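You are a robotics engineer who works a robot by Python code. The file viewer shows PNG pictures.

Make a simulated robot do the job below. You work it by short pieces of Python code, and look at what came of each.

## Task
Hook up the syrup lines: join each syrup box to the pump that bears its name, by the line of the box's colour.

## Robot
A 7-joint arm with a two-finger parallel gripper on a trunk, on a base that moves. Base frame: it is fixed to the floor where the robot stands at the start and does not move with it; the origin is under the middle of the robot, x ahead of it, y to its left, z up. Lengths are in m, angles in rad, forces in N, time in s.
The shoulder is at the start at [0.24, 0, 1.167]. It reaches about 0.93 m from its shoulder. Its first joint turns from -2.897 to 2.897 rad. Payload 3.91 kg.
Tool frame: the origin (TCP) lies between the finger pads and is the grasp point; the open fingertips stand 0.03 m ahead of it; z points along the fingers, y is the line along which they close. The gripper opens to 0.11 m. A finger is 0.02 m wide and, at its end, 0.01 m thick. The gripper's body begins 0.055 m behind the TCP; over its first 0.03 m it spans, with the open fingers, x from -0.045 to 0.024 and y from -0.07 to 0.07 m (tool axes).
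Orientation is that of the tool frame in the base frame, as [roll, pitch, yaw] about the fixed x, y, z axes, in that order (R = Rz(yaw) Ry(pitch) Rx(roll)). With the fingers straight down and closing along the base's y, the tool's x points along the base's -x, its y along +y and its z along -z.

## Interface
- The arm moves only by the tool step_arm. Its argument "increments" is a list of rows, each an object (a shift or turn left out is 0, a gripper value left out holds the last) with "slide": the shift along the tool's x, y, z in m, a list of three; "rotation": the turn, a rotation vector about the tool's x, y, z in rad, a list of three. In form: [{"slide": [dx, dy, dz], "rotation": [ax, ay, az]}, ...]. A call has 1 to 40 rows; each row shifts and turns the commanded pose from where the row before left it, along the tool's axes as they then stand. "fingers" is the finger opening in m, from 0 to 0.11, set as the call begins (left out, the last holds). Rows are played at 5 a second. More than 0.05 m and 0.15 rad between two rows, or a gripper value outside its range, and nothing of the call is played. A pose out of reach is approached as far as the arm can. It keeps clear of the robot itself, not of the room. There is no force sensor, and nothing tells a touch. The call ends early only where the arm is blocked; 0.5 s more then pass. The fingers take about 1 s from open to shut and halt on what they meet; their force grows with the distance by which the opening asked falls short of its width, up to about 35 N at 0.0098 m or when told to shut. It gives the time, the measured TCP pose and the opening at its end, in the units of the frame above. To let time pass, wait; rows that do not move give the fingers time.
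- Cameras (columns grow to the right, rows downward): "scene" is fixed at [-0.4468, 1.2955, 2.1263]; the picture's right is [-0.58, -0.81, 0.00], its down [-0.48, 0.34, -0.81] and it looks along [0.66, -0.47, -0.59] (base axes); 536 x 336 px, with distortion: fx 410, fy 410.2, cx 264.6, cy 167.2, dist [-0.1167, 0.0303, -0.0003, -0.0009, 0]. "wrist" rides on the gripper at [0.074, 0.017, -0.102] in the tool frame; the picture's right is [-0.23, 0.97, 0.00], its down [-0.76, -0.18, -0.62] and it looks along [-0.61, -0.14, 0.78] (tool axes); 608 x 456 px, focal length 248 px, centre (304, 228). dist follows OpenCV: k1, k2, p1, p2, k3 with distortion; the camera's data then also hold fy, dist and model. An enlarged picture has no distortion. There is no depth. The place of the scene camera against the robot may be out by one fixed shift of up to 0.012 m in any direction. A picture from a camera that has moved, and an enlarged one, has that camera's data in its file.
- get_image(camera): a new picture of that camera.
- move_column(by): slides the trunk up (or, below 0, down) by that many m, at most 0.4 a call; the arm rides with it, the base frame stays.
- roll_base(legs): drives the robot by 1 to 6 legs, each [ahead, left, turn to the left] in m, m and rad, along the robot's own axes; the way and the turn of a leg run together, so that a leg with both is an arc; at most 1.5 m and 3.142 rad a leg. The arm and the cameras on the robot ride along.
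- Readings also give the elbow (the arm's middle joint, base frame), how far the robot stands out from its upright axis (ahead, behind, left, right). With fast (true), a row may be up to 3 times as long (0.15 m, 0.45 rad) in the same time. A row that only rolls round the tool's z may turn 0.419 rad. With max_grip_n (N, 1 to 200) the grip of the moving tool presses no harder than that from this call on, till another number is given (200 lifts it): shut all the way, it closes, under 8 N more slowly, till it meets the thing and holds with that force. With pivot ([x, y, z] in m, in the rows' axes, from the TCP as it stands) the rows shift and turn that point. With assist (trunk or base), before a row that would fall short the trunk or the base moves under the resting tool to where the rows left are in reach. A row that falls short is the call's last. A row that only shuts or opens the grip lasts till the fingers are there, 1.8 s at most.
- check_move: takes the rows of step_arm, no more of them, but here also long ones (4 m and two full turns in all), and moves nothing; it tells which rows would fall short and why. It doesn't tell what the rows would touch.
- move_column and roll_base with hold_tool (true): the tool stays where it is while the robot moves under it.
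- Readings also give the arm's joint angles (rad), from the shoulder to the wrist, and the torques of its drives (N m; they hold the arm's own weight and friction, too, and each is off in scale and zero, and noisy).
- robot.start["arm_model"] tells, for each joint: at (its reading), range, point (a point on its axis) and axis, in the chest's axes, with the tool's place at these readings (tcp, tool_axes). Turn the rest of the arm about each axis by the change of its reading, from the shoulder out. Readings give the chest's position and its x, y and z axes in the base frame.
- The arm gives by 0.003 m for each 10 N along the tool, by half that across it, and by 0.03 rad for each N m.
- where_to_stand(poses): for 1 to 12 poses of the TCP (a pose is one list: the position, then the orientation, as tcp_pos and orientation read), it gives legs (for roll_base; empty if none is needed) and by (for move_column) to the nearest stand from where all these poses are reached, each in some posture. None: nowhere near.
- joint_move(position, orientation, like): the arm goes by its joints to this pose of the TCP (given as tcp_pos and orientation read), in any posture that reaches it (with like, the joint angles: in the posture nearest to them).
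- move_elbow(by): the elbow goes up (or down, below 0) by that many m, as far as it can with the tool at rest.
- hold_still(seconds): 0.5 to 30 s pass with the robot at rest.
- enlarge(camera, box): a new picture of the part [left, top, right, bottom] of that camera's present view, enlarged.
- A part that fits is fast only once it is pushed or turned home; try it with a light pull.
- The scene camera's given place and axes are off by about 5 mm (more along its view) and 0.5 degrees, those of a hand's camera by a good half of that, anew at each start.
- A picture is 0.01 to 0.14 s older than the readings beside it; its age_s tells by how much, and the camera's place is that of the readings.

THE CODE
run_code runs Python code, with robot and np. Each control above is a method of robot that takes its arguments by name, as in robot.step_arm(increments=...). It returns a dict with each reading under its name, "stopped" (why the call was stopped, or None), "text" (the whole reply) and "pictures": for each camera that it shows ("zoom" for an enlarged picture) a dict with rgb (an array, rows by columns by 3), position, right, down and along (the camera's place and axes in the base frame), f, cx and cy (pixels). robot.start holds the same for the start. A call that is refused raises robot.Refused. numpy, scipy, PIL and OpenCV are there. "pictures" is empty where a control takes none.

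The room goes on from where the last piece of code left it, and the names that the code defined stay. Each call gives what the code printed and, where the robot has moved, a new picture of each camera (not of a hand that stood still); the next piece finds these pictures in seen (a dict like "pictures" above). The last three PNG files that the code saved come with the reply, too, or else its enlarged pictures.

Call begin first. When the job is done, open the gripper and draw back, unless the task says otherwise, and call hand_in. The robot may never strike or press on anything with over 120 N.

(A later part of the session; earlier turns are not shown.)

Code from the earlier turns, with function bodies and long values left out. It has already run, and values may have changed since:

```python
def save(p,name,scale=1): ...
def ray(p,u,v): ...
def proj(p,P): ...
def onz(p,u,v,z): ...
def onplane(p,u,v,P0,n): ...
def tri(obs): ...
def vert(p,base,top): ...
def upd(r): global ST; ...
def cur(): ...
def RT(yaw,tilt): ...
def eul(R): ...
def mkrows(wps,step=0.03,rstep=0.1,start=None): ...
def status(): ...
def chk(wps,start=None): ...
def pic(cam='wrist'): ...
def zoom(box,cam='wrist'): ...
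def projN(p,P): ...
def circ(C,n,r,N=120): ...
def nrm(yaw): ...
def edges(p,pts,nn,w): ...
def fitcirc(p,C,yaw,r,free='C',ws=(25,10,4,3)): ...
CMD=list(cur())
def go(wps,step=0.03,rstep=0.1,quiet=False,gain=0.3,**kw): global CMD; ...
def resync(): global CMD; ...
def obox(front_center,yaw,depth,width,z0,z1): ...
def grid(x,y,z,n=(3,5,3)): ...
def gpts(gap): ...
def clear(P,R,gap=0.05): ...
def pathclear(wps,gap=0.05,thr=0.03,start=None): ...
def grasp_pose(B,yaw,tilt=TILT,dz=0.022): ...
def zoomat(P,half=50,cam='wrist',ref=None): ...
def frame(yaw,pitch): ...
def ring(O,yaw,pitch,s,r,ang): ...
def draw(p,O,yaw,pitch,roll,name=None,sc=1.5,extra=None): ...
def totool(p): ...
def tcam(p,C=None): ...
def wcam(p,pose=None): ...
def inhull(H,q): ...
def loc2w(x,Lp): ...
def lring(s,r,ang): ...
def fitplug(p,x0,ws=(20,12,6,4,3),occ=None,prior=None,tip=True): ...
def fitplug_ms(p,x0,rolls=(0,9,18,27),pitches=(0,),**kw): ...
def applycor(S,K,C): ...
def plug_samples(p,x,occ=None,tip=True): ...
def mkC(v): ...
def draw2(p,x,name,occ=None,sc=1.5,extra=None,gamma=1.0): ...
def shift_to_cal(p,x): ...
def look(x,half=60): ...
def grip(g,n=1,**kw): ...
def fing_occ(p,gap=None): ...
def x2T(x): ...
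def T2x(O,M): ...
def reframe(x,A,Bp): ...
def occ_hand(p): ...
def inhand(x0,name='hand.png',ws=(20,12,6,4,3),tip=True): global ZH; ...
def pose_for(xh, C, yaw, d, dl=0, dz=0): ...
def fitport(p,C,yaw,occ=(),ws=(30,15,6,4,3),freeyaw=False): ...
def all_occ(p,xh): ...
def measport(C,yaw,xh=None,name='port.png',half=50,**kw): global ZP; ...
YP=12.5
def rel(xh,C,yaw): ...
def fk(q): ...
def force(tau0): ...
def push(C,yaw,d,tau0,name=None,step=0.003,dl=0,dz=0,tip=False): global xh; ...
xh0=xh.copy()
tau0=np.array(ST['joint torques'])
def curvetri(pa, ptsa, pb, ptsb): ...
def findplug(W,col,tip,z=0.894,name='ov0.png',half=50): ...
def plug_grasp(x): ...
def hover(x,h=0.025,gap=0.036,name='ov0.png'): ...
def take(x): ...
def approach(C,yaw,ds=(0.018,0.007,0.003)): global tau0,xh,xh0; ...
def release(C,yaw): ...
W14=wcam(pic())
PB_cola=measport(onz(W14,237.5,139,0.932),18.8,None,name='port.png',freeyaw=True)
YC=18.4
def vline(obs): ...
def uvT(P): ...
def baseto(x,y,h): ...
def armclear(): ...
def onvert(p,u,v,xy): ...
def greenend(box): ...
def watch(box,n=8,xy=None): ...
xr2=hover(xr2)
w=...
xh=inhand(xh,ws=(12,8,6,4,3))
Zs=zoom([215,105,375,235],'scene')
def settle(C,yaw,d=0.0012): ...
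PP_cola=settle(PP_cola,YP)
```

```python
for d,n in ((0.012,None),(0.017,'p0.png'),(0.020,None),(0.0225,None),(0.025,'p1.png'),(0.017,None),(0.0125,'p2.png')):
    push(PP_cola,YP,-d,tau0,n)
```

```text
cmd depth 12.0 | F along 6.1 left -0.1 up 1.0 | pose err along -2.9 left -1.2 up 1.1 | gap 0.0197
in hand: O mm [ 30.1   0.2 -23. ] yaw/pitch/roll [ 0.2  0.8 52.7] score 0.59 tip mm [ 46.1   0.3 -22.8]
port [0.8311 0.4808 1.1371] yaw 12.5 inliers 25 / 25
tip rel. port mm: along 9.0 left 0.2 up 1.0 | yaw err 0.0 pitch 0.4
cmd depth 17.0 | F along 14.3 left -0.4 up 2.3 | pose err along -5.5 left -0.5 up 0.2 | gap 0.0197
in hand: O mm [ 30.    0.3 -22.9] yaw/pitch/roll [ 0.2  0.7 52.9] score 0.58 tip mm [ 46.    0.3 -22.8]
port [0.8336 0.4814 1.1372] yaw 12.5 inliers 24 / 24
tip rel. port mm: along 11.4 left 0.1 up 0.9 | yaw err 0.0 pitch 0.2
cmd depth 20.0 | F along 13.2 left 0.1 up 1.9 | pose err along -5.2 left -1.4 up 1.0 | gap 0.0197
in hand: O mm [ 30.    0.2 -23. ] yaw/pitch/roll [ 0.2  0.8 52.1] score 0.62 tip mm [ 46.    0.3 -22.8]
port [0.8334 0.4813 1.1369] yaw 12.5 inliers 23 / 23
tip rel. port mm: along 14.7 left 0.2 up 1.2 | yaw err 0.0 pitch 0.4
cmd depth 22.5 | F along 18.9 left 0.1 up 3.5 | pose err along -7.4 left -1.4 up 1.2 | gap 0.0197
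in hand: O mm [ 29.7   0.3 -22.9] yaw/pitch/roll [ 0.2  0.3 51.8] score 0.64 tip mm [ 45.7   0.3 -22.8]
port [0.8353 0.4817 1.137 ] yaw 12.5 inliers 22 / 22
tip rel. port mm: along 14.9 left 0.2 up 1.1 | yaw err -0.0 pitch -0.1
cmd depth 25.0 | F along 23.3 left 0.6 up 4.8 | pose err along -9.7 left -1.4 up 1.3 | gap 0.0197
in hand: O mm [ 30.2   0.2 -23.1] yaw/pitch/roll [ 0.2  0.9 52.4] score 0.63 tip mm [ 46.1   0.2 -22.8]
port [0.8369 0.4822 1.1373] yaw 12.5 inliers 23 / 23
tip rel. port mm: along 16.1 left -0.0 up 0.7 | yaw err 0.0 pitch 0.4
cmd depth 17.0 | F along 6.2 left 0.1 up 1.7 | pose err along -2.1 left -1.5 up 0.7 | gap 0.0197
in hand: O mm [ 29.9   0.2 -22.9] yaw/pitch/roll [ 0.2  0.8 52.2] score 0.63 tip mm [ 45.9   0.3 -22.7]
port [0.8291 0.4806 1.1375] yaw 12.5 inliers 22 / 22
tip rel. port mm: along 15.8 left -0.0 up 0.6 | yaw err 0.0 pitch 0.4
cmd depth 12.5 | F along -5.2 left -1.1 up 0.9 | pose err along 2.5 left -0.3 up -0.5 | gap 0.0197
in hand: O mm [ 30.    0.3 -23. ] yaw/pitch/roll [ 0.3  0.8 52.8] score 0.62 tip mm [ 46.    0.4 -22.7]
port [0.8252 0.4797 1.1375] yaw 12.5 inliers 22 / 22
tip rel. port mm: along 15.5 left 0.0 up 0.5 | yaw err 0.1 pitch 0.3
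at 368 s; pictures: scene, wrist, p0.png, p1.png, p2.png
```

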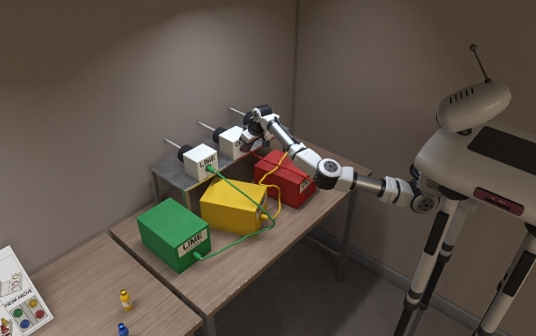

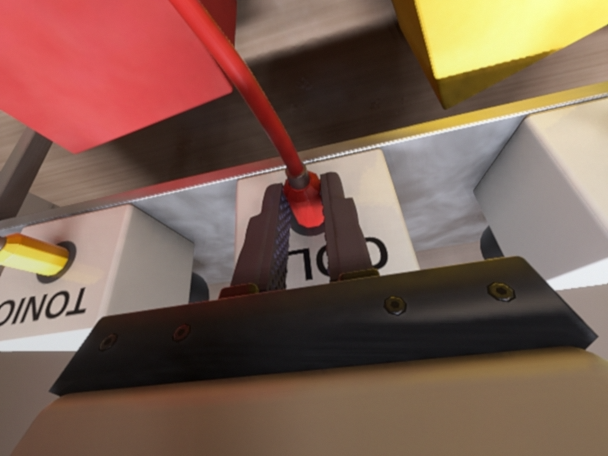

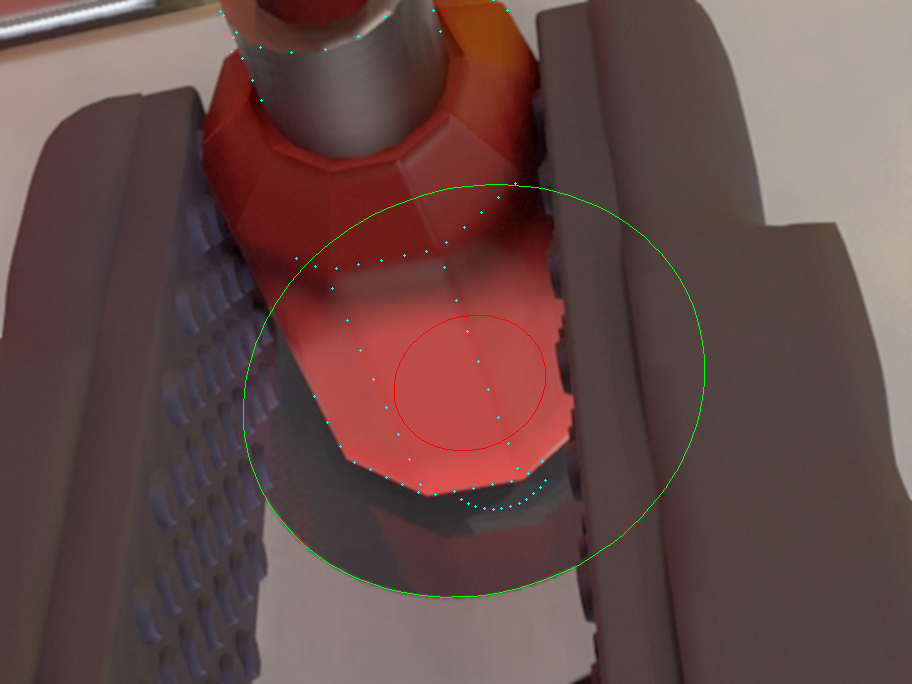

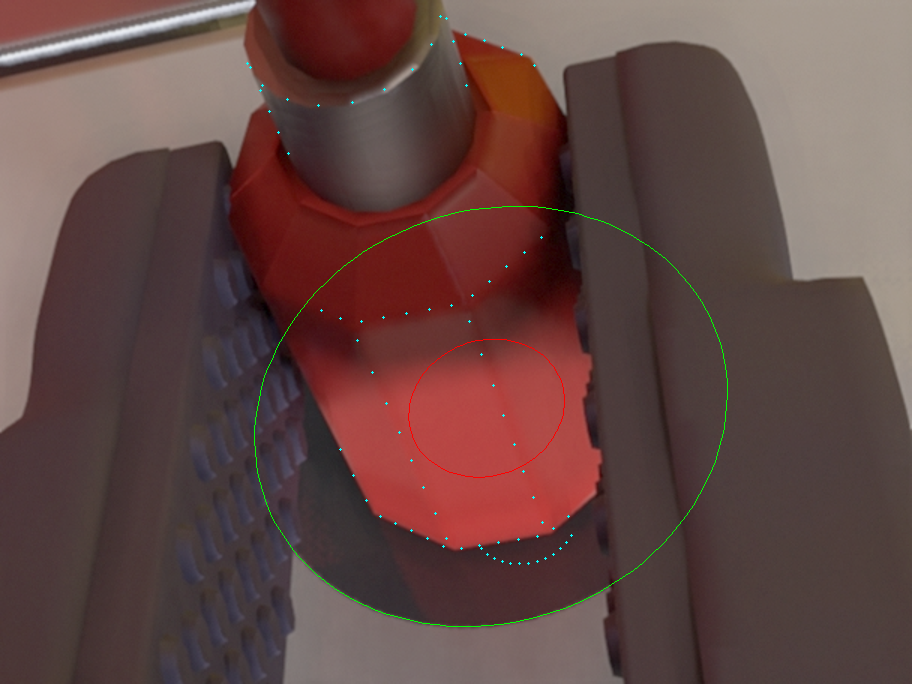

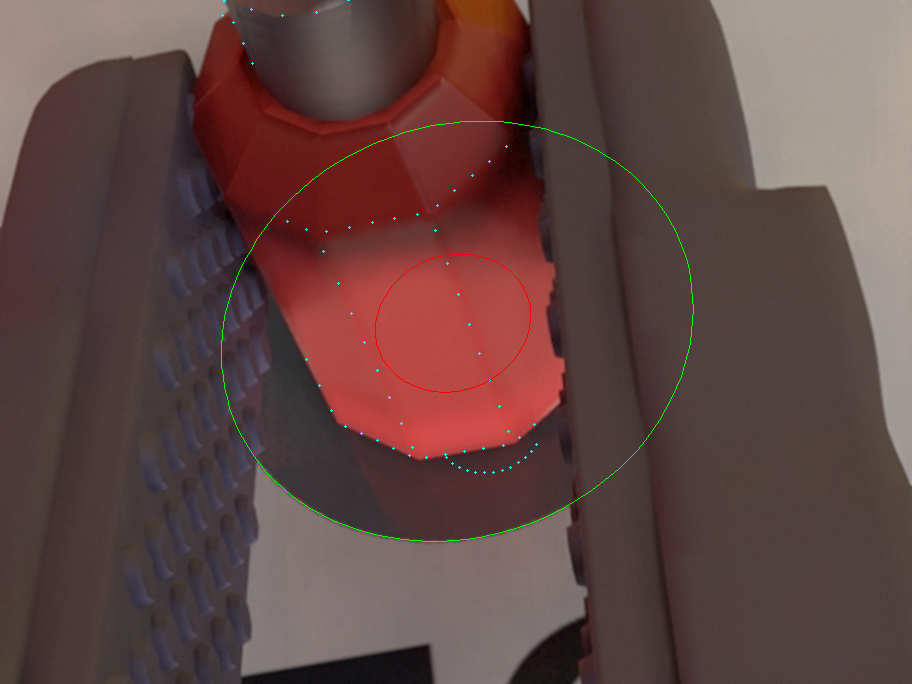

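```python
release(PP_cola,YP)
w=[(CMD[0]-nrm(YP)*0.1+[0,0,0.04],None),([0.62,0.25,1.25],RT(15,12)),([0.66,0.09,1.20],RT(18,5))]
pathclear(w,0.04,thr=0.025);chk(w);go(w,step=0.025);armclear()
W24=wcam(pic())
Zs=zoom([215,105,375,235],'scene');save(Zs,'sc.png',1.5)
```

```text
gap 0.0377 tau [-0.53, 21.49, -7.4, 0.83, 0.04, 0.65, -0.01]
t 370.5 P [0.7754 0.47   1.2174] yaw 12.3 tilt 24.8 roll 0.1 gap 0.0377 elbow [0.3611, 0.421, 1.2664] q [-0.75, 1.808, 1.257, 0.937, -1.487, -1.543, -0.211] base [-0.1031, 0.106, 0.213] chest z 1.1708
   err mm [-0.7  1.3  1.7] deg [ 0.12 -0.15 -0.03] tau [0.47, 20.85, -7.66, 0.33, -0.01, 0.51, 0.01]
clear: {}
every row is in reach
t 375.1 P [0.6613 0.0889 1.2004] yaw 17.9 tilt 5.1 roll 0.0 gap 0.0377 elbow [0.4034, 0.3408, 1.3106] q [-0.49, 1.958, 1.344, 1.534, -1.876, -1.765, -1.216] base [-0.1031, 0.106, 0.213] chest z 1.167
   err mm [ 1.3 -1.1  0.4] deg [ 0.06 -0.08 -0.14] tau [-0.2, 15.22, -9.1, -2.49, 0.09, 0.19, -0.03]
arm clear {}
at 375 s; pictures: scene, wrist, sc.png
```

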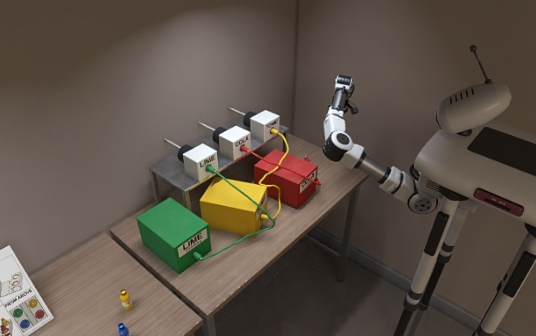

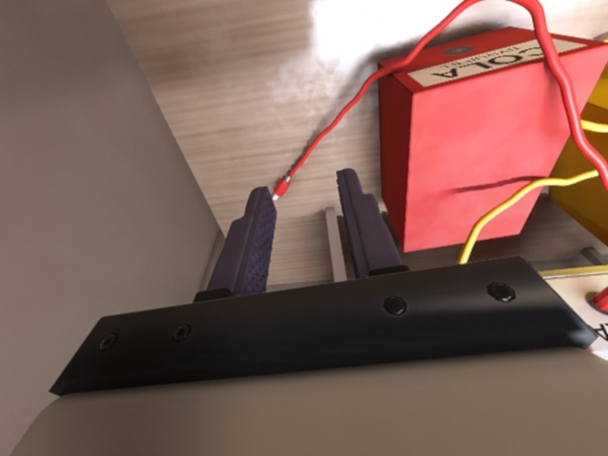

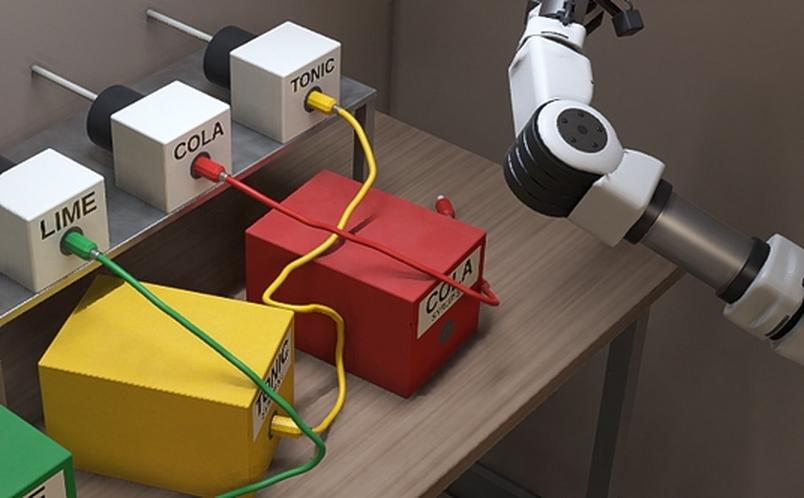

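```python
a,b=onz(W24,288,179,0.894),onz(W24,274,198,0.894);print(a,b,np.degrees(np.arctan2(*(b-a)[1::-1])))
yw=np.degrees(np.arctan2(*(b-a)[1::-1]))
w=[([0.72,0.06,1.12],RT(0,15)),(np.r_[(a-nrm(yw)*0.02)[:2],1.02],RT(yw,25))]
pathclear(w,0.04,thr=0.05);chk(w);go(w,step=0.02);armclear()
W25=wcam(pic())
```

```text
[0.8297 0.08   0.894 ] [0.8751 0.0543 0.894 ] -29.454825329776856
clear: {('body', 'shelf'): 0.028, ('body', 'leg1'): 0.038, ('cam', 'colabox'): 0.027}
every row is in reach
t 378.3 P [0.8104 0.0885 1.0218] yaw -29.7 tilt 25.2 roll 0.2 gap 0.0377 elbow [0.4441, 0.3402, 1.1769] q [-0.429, 1.587, 1.496, 1.361, -1.477, -1.218, -0.216] base [-0.1031, 0.106, 0.213] chest z 1.1695
   err mm [-1.8 -1.3  1.8] deg [ 0.1 -0.3 -0.2] tau [-0.42, 19.58, -10.02, 0.18, 0.16, 0.56, -0.09]
arm clear {}
at 378 s; pictures: scene, wrist
```

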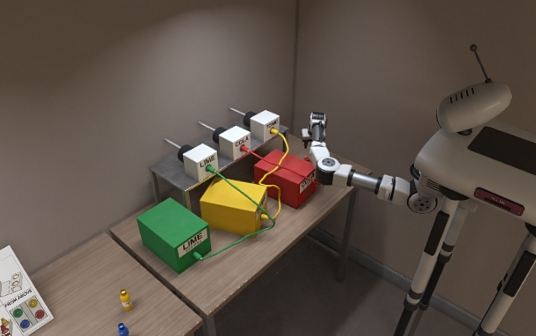

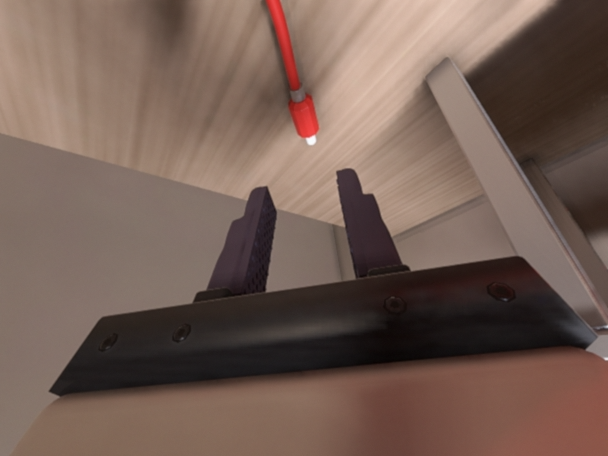

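```python
xr1=findplug(W25,(298,96),(311,142),name='ov1.png')
print('leg foot',onz(W25,447,58,0.883),onz(W25,425,80,0.883))
Pg,Rg=plug_grasp(xr1);print(Pg)
pathclear([(Pg+[0,0,0.025],Rg),(Pg,Rg)],0.036,thr=0.06);chk([(Pg,Rg)])
```

```text
len 0.0509045165130338 yaw -28.07480165103377
[([0.8628, 0.065, 0.8942, -27.5984, 0.2488, 2.3256], 0.74), ([0.8629, 0.0649, 0.894, -27.5824, 0.2859, -1.5161], 0.68), ([0.8629, 0.0649, 0.894, -27.5933, 0.2778, 34.607], 0.68), ([0.8629, 0.0649, 0.894, -27.5899, 0.2738, -1.3596], 0.66)]
leg foot [0.898  0.1806 0.883 ] [0.9039 0.1618 0.883 ]
[0.8371 0.078  0.9154]
clear: {('fing', 'leg1'): 0.05, ('fing', 'table'): 0.002, ('body', 'shelf'): 0.021, ('body', 'leg1'): 0.015, ('back', 'colabox'): 0.058, ('back', 'shelf'): 0.033, ('back', 'leg1'): 0.035, ('cam', 'colabox'): 0.022}
every row is in reach
at 378 s; pictures: scene, wrist, ov1.png
```

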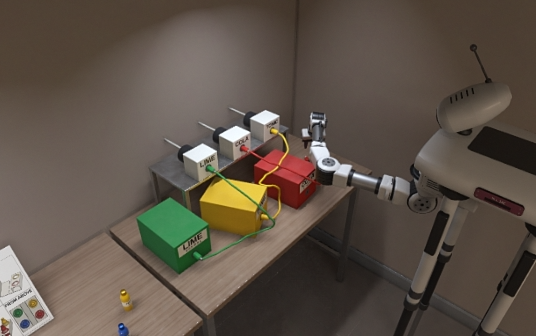

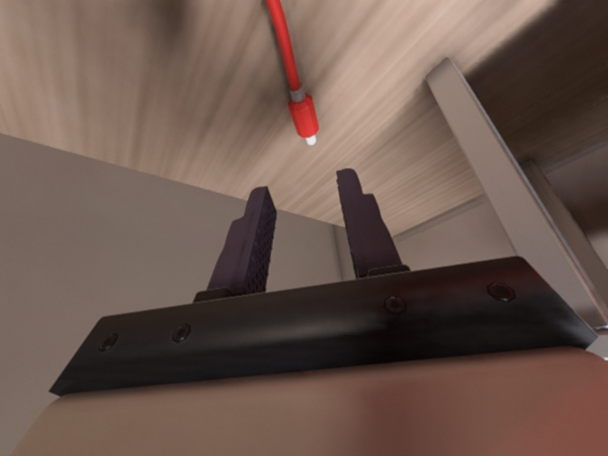

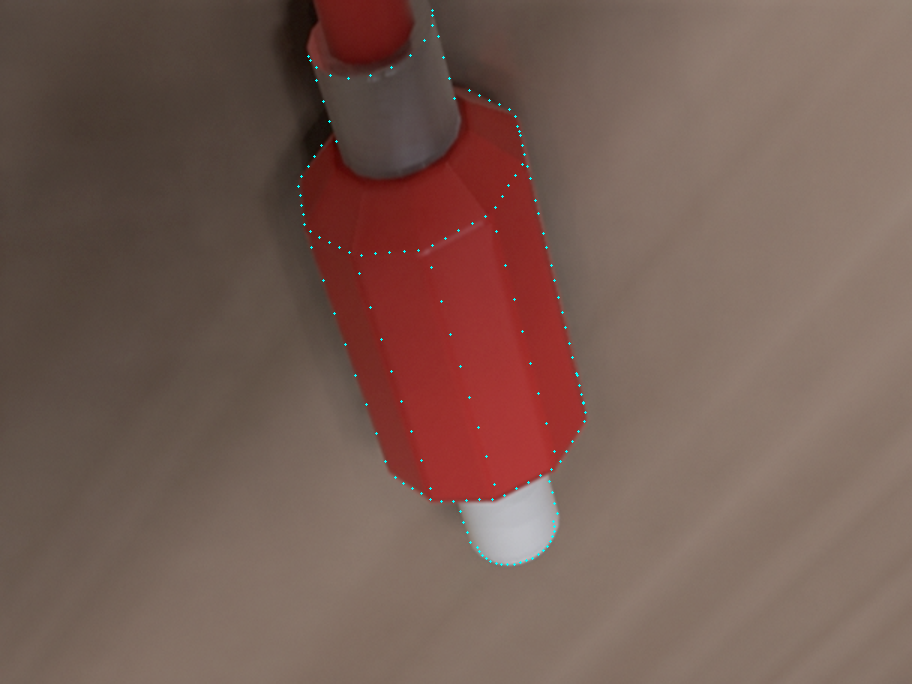

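```python
xr1=hover(xr1);armclear()
r=upd(robot.move_elbow(by=0.05));status();armclear()
Z=look(xr1);x,sc,_=fitplug(Z,xr1,occ=fing_occ(Z));print(x,sc);xr1=x
xh=take(xr1);armclear()
```

```text
clear: {('fing', 'table'): 0.002, ('body', 'shelf'): 0.021, ('body', 'leg1'): 0.015, ('cam', 'colabox'): 0.022}
t 379.9 P [0.8368 0.0777 0.9403] yaw -27.9 tilt 24.9 roll 0.0 gap 0.0357 elbow [0.4574, 0.311, 1.1394] q [-0.344, 1.492, 1.583, 1.222, -1.414, -1.105, -0.206] base [-0.1031, 0.106, 0.213] chest z 1.1695
   err mm [-0.3 -0.3 -0.1] deg [ 0.06  0.05 -0.27] tau [-0.44, 20.14, -9.22, 0.74, 0.15, 0.65, -0.11]
[  0.8622   0.0637   0.8944 -27.6041  -0.3673  -0.8621] 0.6274509803921569
arm clear {('fore', 'colabox'): 0.049}
t 380.8 P [0.8366 0.0776 0.9405] yaw -27.8 tilt 24.9 roll 0.0 gap 0.0357 elbow [0.4579, 0.3078, 1.1851] q [-0.33, 1.63, 1.777, 1.225, -1.602, -0.969, -0.22] base [-0.1031, 0.106, 0.213] chest z 1.1695
arm clear {('fore', 'colabox'): 0.065}
[  0.8625   0.0637   0.8941 -27.699   -0.4661  -0.6127] 0.6405228758169934
t 382.0 P [0.8358 0.0764 0.9141] yaw -27.9 tilt 24.9 roll 0.0 gap 0.0357 elbow [0.4638, 0.3059, 1.1733] q [-0.321, 1.614, 1.815, 1.215, -1.606, -0.929, -0.218] base [-0.1031, 0.106, 0.213] chest z 1.1651
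   err mm [-1.  -0.4 -1.2] deg [ 0.06  0.05 -0.17] tau [-0.19, 19.71, -9.24, -1.57, 0.12, 0.75, 0.02]
before closing [ 29.3  -0.6 -20.9] [ 0.  -0.4 -0.3] 0.7430555555555556
gap 0.0204 tau [0.09, 20.71, -8.8, -1.23, 0.11, 0.61, 0.01]
in hand: O mm [ 29.2   0.5 -20.8] yaw/pitch/roll [ 0.4 -0.2  0. ] score 0.67 tip mm [ 45.2   0.6 -20.9]
arm clear {('fore', 'colabox'): 0.045}
at 383 s; pictures: scene, wrist, ov0.png, hand.png
```

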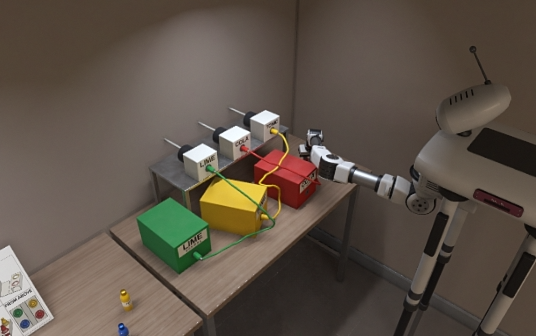

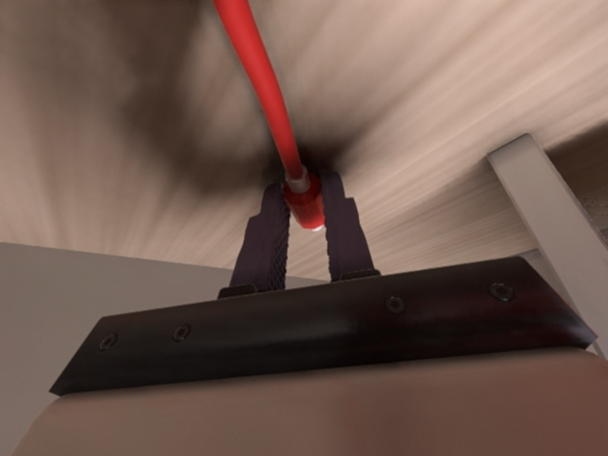

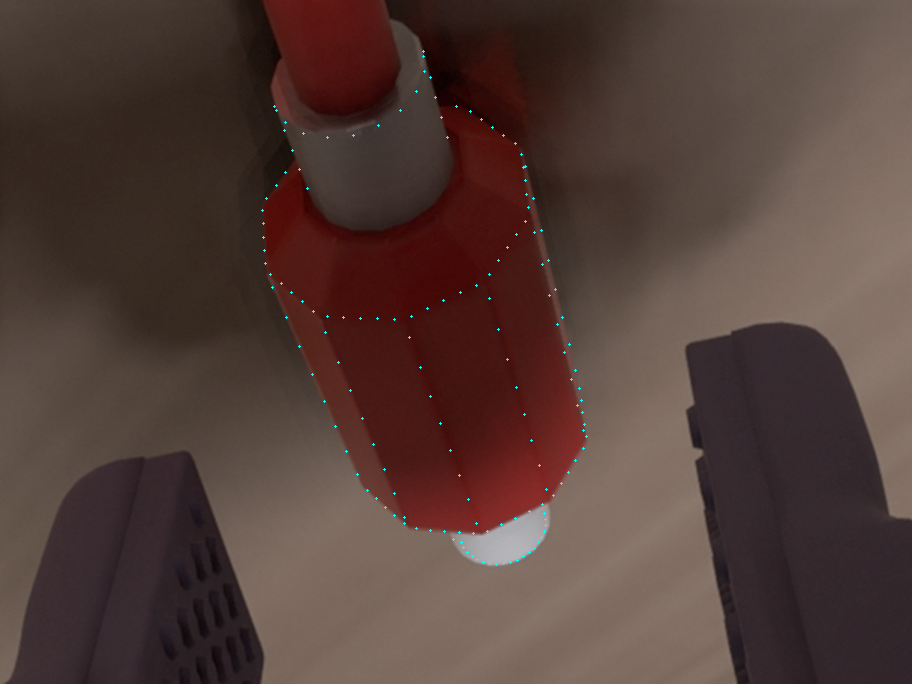

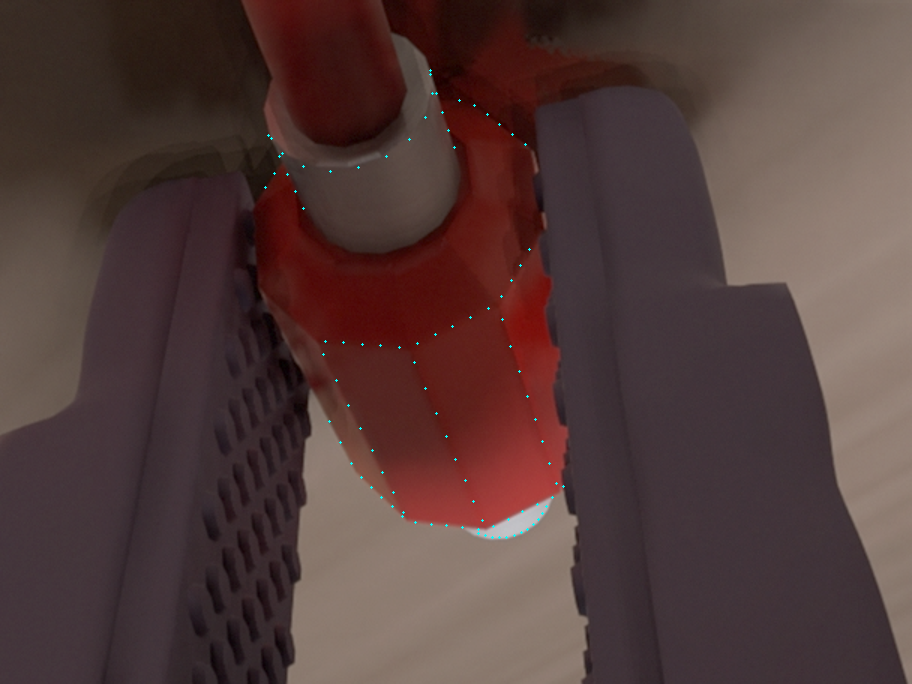

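```python
w=[(CMD[0]+[-0.02,0.0,0.06],None),([0.76,0.07,1.13],RT(-28,25)),([0.72,0.04,1.22],RT(-40,25)),([0.70,-0.04,1.23],RT(-55,25))]
pathclear(w,0.02,thr=0.04);chk(w);go(w,step=0.012,rstep=0.05);armclear()
Zs=zoom([215,105,375,235],'scene');save(Zs,'sc.png',1.5)
```

```text
clear: {('fing', 'table'): 0.002, ('body', 'shelf'): 0.033, ('body', 'leg1'): 0.016, ('back', 'leg1'): 0.035, ('cam', 'colabox'): 0.024}
every row is in reach
t 390.4 P [ 0.7008 -0.0382  1.2284] yaw -55.0 tilt 25.0 roll -0.1 gap 0.0204 elbow [0.4428, 0.299, 1.289] q [-0.325, 1.876, 1.26, 1.447, -1.831, -1.468, -0.049] base [-0.1031, 0.106, 0.213] chest z 1.1696
   err mm [ 0.8  1.8 -1.6] deg [-0.06  0.12  0.01] tau [0.18, 16.16, -9.73, -1.44, 0.08, 0.81, 0.05]
arm clear {}
at 390 s; pictures: scene, wrist, sc.png
```

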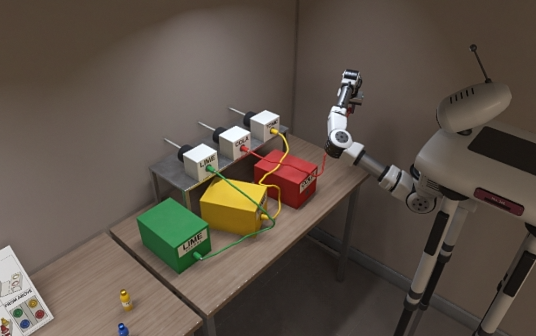

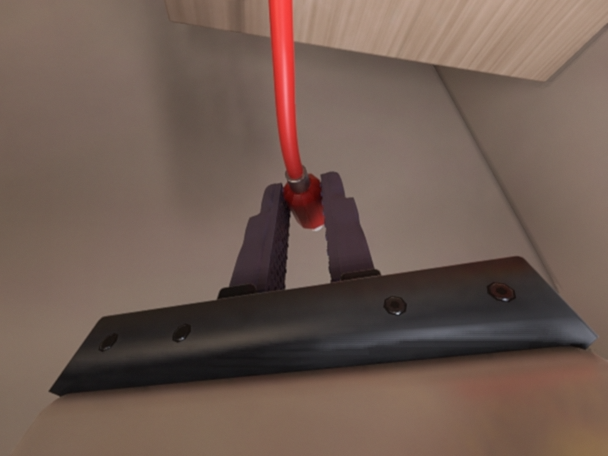

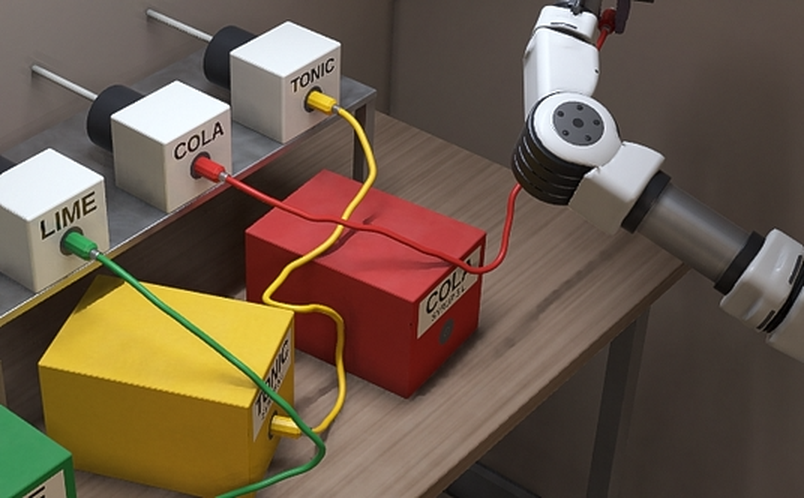

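```python
w=[([0.82,-0.09,1.20],RT(-70,25))]
print(np.linalg.norm(np.array(w[0][0])+[0,0.015,-0.02]-[0.785,0.47,1.136]))
pathclear(w,0.02,thr=0.1);chk(w);go(w,step=0.008,rstep=0.05);armclear()
Zs=zoom([215,105,375,235],'scene');save(Zs,'sc.png',1.5)
```

```text
0.5478923251880792
clear: {}
every row is in reach
t 394.1 P [ 0.8206 -0.0907  1.1995] yaw -69.9 tilt 25.2 roll 0.2 gap 0.0204 elbow [0.4787, 0.1331, 1.2664] q [0.173, 1.82, 1.316, 0.552, -1.758, -1.567, 0.642] base [-0.1031, 0.106, 0.213] chest z 1.1696
   err mm [ 0.6 -0.7 -0.5] deg [-0.13 -0.25  0.1 ] tau [0.67, 22.54, -5.4, 0.48, -0.3, 0.67, -0.02]
arm clear {}
at 394 s; pictures: scene, wrist, sc.png
```

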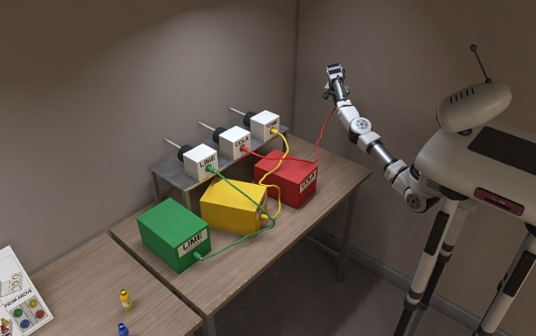

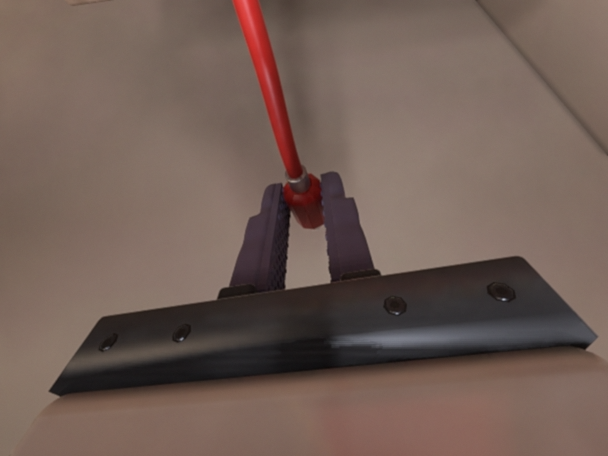

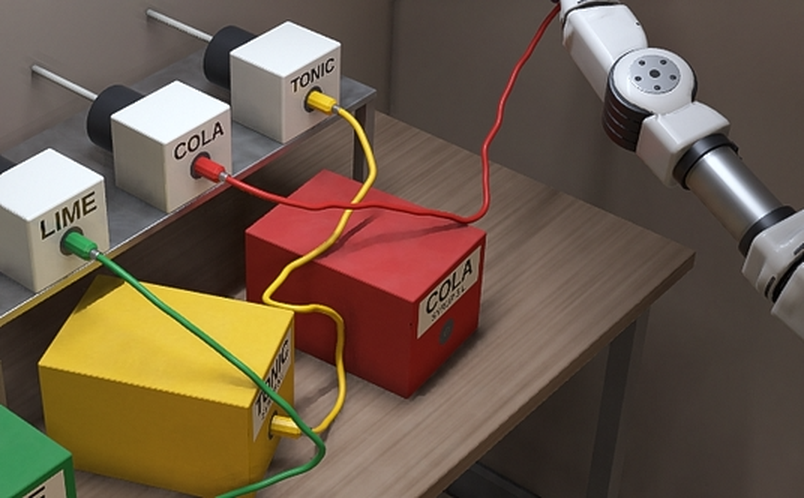

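```python
w=[([0.84,-0.09,1.0],RT(-70,25))]
pathclear(w,0.02,thr=0.06);chk(w);go(w,step=0.01,rstep=0.05);armclear()
Zs=zoom([215,105,375,235],'scene');save(Zs,'sc1.png',1.5)
w=[([0.70,-0.09,0.98],RT(-55,25)),([0.58,0.0,0.97],RT(-25,25))]
pathclear(w,0.02,thr=0.06);chk(w);go(w,step=0.01,rstep=0.05);armclear()
Zs=zoom([215,105,375,235],'scene');save(Zs,'sc.png',1.5)
```

```text
clear: {}
every row is in reach
t 398.8 P [ 0.8424 -0.0921  0.9996] yaw -69.9 tilt 25.2 roll 0.2 gap 0.0204 elbow [0.4935, 0.1652, 1.1607] q [0.096, 1.531, 1.401, 0.717, -1.676, -1.299, 0.653] base [-0.1031, 0.106, 0.213] chest z 1.1698
   err mm [ 2.4 -2.1 -0.4] deg [-0.13 -0.25  0.1 ] tau [-0.54, 22.97, -6.84, 1.47, -0.32, 0.71, -0.06]
arm clear {}
clear: {('fing', 'table'): 0.057}
every row is in reach
t 405.5 P [ 0.5811 -0.0008  0.9698] yaw -24.8 tilt 25.0 roll -0.1 gap 0.0204 elbow [0.4144, 0.3851, 1.1819] q [-0.576, 1.613, 1.635, 2.203, -1.189, -1.264, -1.058] base [-0.1031, 0.106, 0.213] chest z 1.1701
   err mm [ 1.1 -0.8 -0.2] deg [-0.09  0.    0.18] tau [0.0, 12.91, -9.08, 0.01, 0.33, 0.39, -0.05]
arm clear {}
at 405 s; pictures: scene, wrist, sc1.png, sc.png
```

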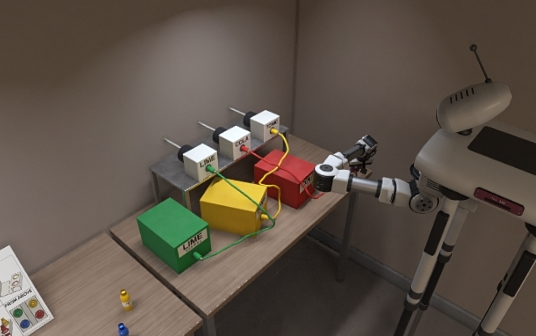

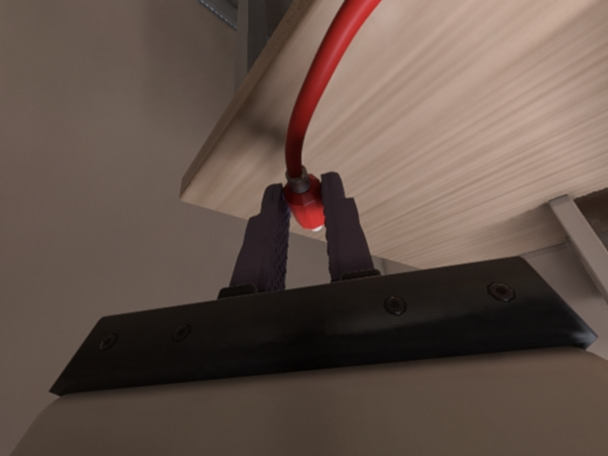

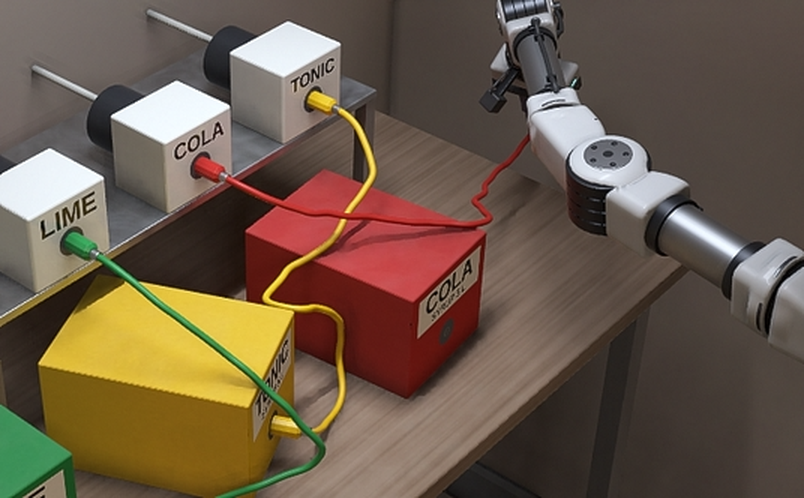

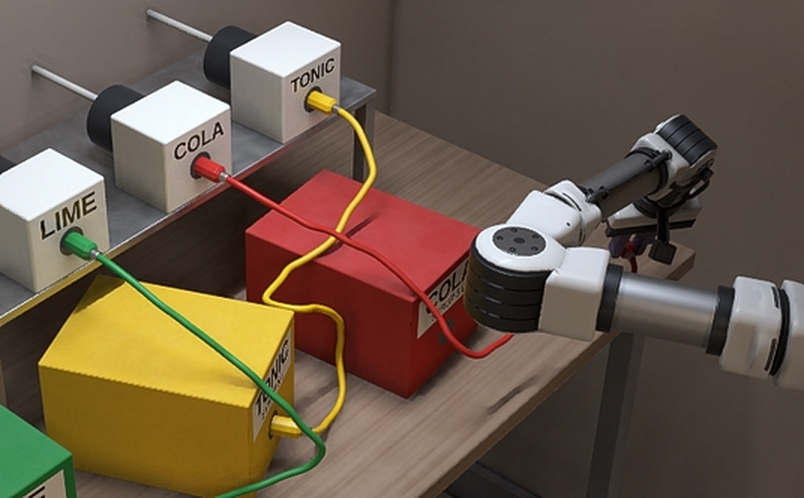

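```python
w=[([0.51,0.12,0.975],RT(-5,25)),pose_for(xh,PB_cola,YC,0.09)]
pathclear(w,0.02,thr=0.05);chk(w);go(w,step=0.008,rstep=0.04);armclear()
Zs=zoom([215,105,375,235],'scene');save(Zs,'sc.png',1.5)
```

```text
clear: {('fing', 'table'): 0.042}
every row is in reach
t 412.4 P [0.4846 0.2309 0.9506] yaw 18.2 tilt 25.1 roll -0.2 gap 0.0204 elbow [0.212, 0.5059, 1.184] q [-1.244, 1.621, 1.705, 2.557, -1.045, -1.398, -1.487] base [-0.103, 0.106, 0.213] chest z 1.1679
   err mm [ 0.4 -2.  -1.4] deg [-0.26  0.01  0.21] tau [0.35, 11.33, -7.9, 0.64, 0.34, 0.27, -0.06]
arm clear {}
at 412 s; pictures: scene, wrist, sc.png
```

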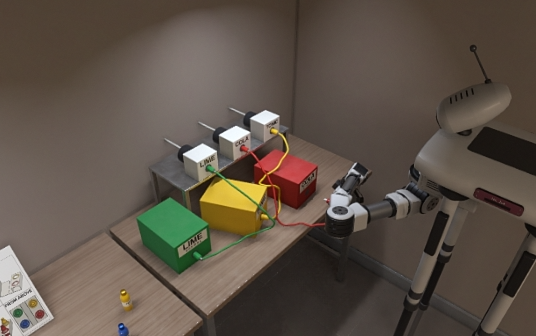

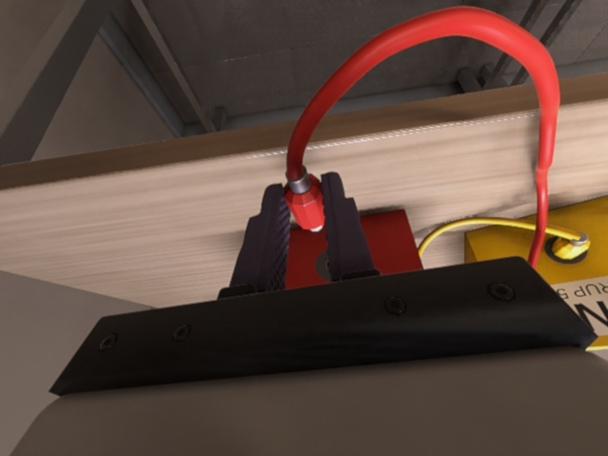

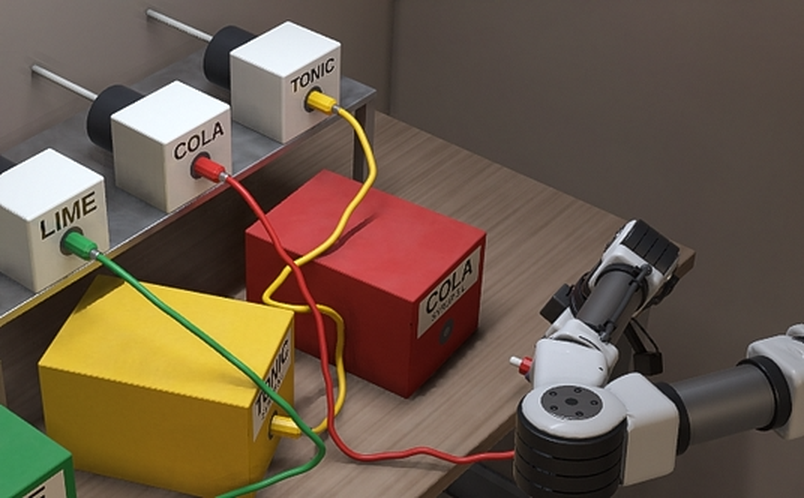

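```python
go([pose_for(xh,PB_cola,YC,0.045)],step=0.008,rstep=0.04)
xh=inhand(xh,None,ws=(12,8,6,4,3))
Wq=wcam(pic())
PB_cola=measport(PB_cola,YC,xh,ws=(50,30,15,6,4,3));rel(xh,PB_cola,YC)
print('face yaw from earlier views',np.degrees(np.arctan2(*(onz(W14,295,100,0.883)-onz(W14,186,130,0.883))[1::-1]))-90)
PB_cola=approach(PB_cola,YC,ds=(0.018,0.007,0.0035))
PB_cola=settle(PB_cola,YC)
```

```text
t 414.1 P [0.5263 0.2469 0.9525] yaw 18.1 tilt 25.0 roll -0.2 gap 0.0204 elbow [0.2248, 0.5031, 1.1857] q [-1.201, 1.62, 1.698, 2.423, -1.073, -1.356, -1.403] base [-0.1031, 0.106, 0.213] chest z 1.1694
   err mm [-0.6 -0.2  0.5] deg [-0.22  0.08  0.07] tau [-0.79, 11.46, -7.66, -0.14, 0.53, 0.28, 0.0]
in hand: O mm [ 30.1   0.2 -21.2] yaw/pitch/roll [-0.   0.4 -1.5] score 0.73 tip mm [ 46.1   0.1 -21.1]
port [0.6107 0.2749 0.9322] yaw 18.4 inliers 54 / 54
tip rel. port mm: along -42.4 left -0.1 up -0.9 | yaw err -0.4 pitch 0.6
face yaw from earlier views 19.966767089309187
in hand: O mm [ 29.9   0.2 -21.1] yaw/pitch/roll [ 0.   0.4 -0.9] score 0.72 tip mm [ 45.9   0.2 -21. ]
port [0.6106 0.2743 0.9325] yaw 18.4 inliers 46 / 46
tip rel. port mm: along -17.9 left 0.6 up -0.2 | yaw err 0.0 pitch 0.0
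port [0.6106 0.2748 0.932 ] yaw 18.4 inliers 42 / 42
tip rel. port mm: along -7.1 left -0.5 up 0.4 | yaw err 0.0 pitch -0.0
port [0.611  0.2749 0.9334] yaw 18.4 inliers 45 / 45
tip rel. port mm: along -4.0 left 0.0 up -1.3 | yaw err 0.0 pitch -0.0
t 417.0 P [0.5636 0.2584 0.9519] yaw 18.4 tilt 24.7 roll 0.1 gap 0.0204 elbow [0.2422, 0.4986, 1.1776] q [-1.148, 1.609, 1.684, 2.297, -1.103, -1.344, -1.332] base [-0.1031, 0.106, 0.213] chest z 1.1694
port [0.6119 0.2751 0.9332] yaw 18.4 inliers 40 / 40
tip rel. port mm: along -2.1 left 0.1 up 0.1 | yaw err 0.0 pitch -0.0
at 418 s; pictures: scene, wrist, hand.png, p1.png, p0.png
```

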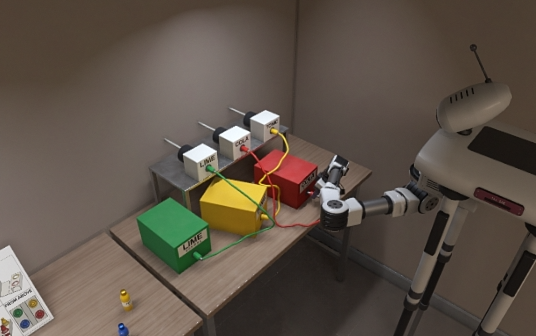

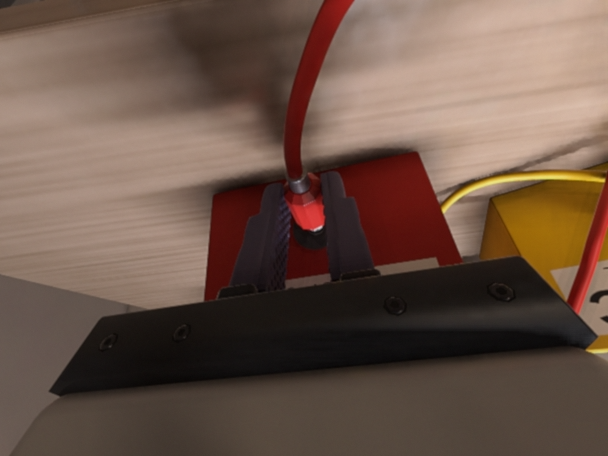

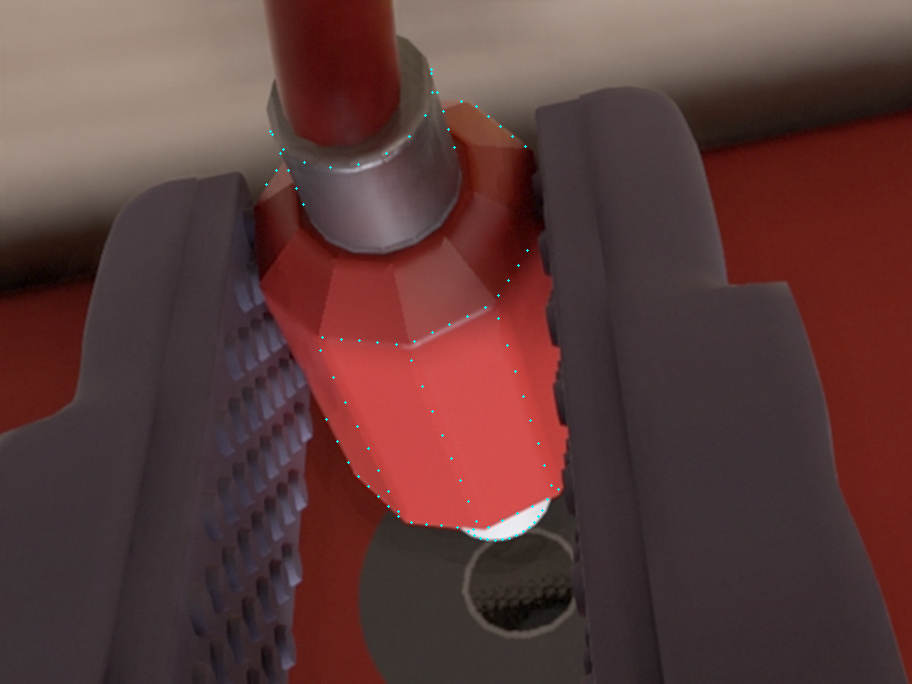

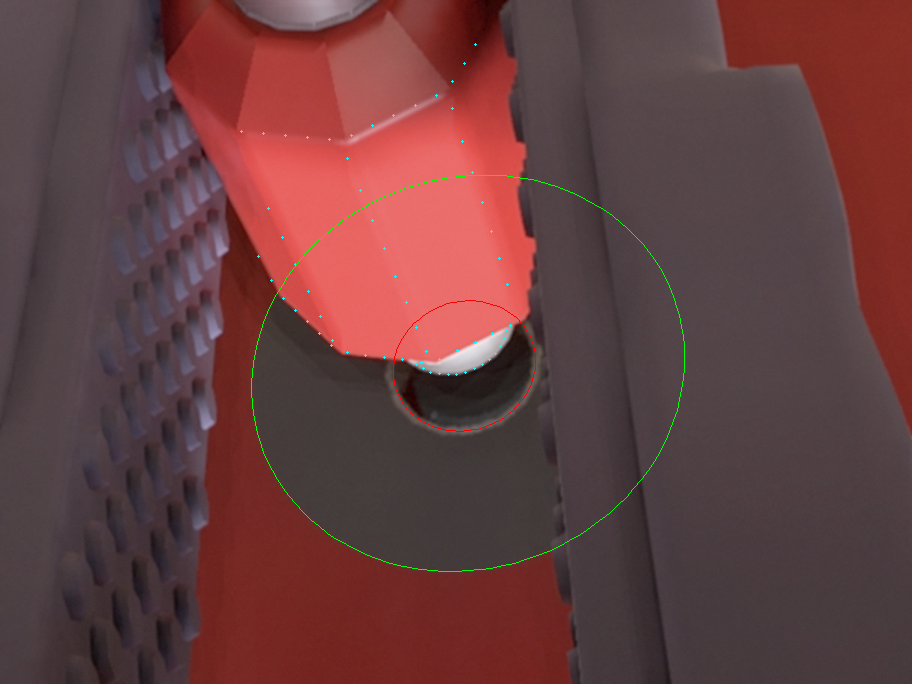

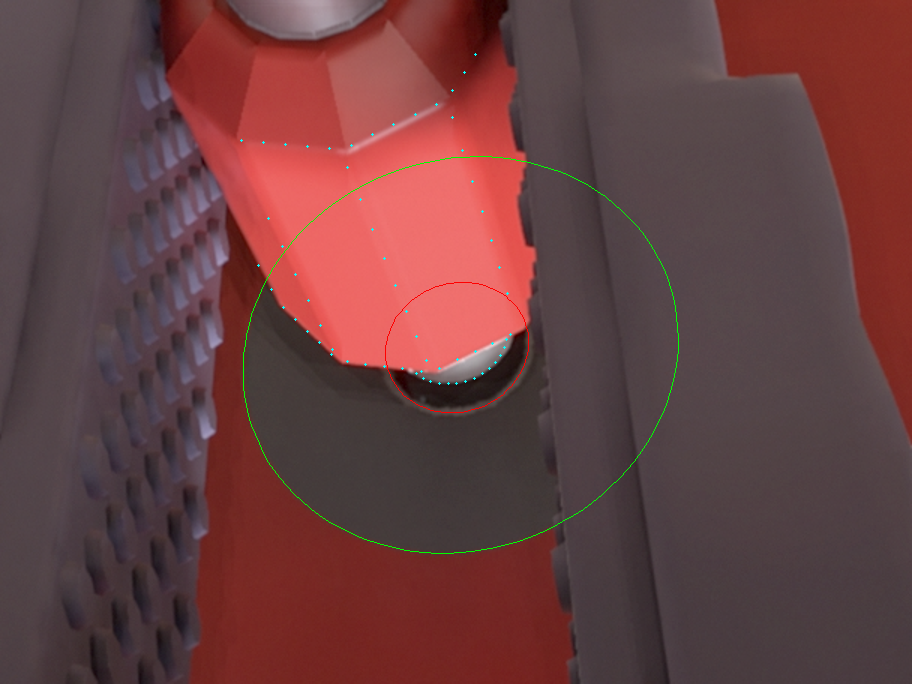

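```python
Wq=wcam(pic());a,b=onz(Wq,213,194,0.883),onz(Wq,418,152,0.883);print(a,b,np.degrees(np.arctan2(-(b-a)[0],(b-a)[1])))
push(PB_cola,YC,-0.006,tau0,'p1.png')
```

```text
[0.6409 0.1959 0.883 ] [0.5894 0.3569 0.883 ] 17.74538033279765
cmd depth 6.0 | F along 3.0 left 1.6 up 0.9 | pose err along -0.7 left -0.6 up -0.8 | gap 0.0204
in hand: O mm [ 29.2   0.3 -20.7] yaw/pitch/roll [-0.  -0.1 -1.7] score 0.64 tip mm [ 45.2   0.3 -20.8]
port [0.6131 0.2755 0.9327] yaw 18.4 inliers 29 / 29
tip rel. port mm: along 3.1 left 0.2 up 0.9 | yaw err -0.0 pitch -0.6
at 419 s; pictures: scene, wrist, p1.png
```

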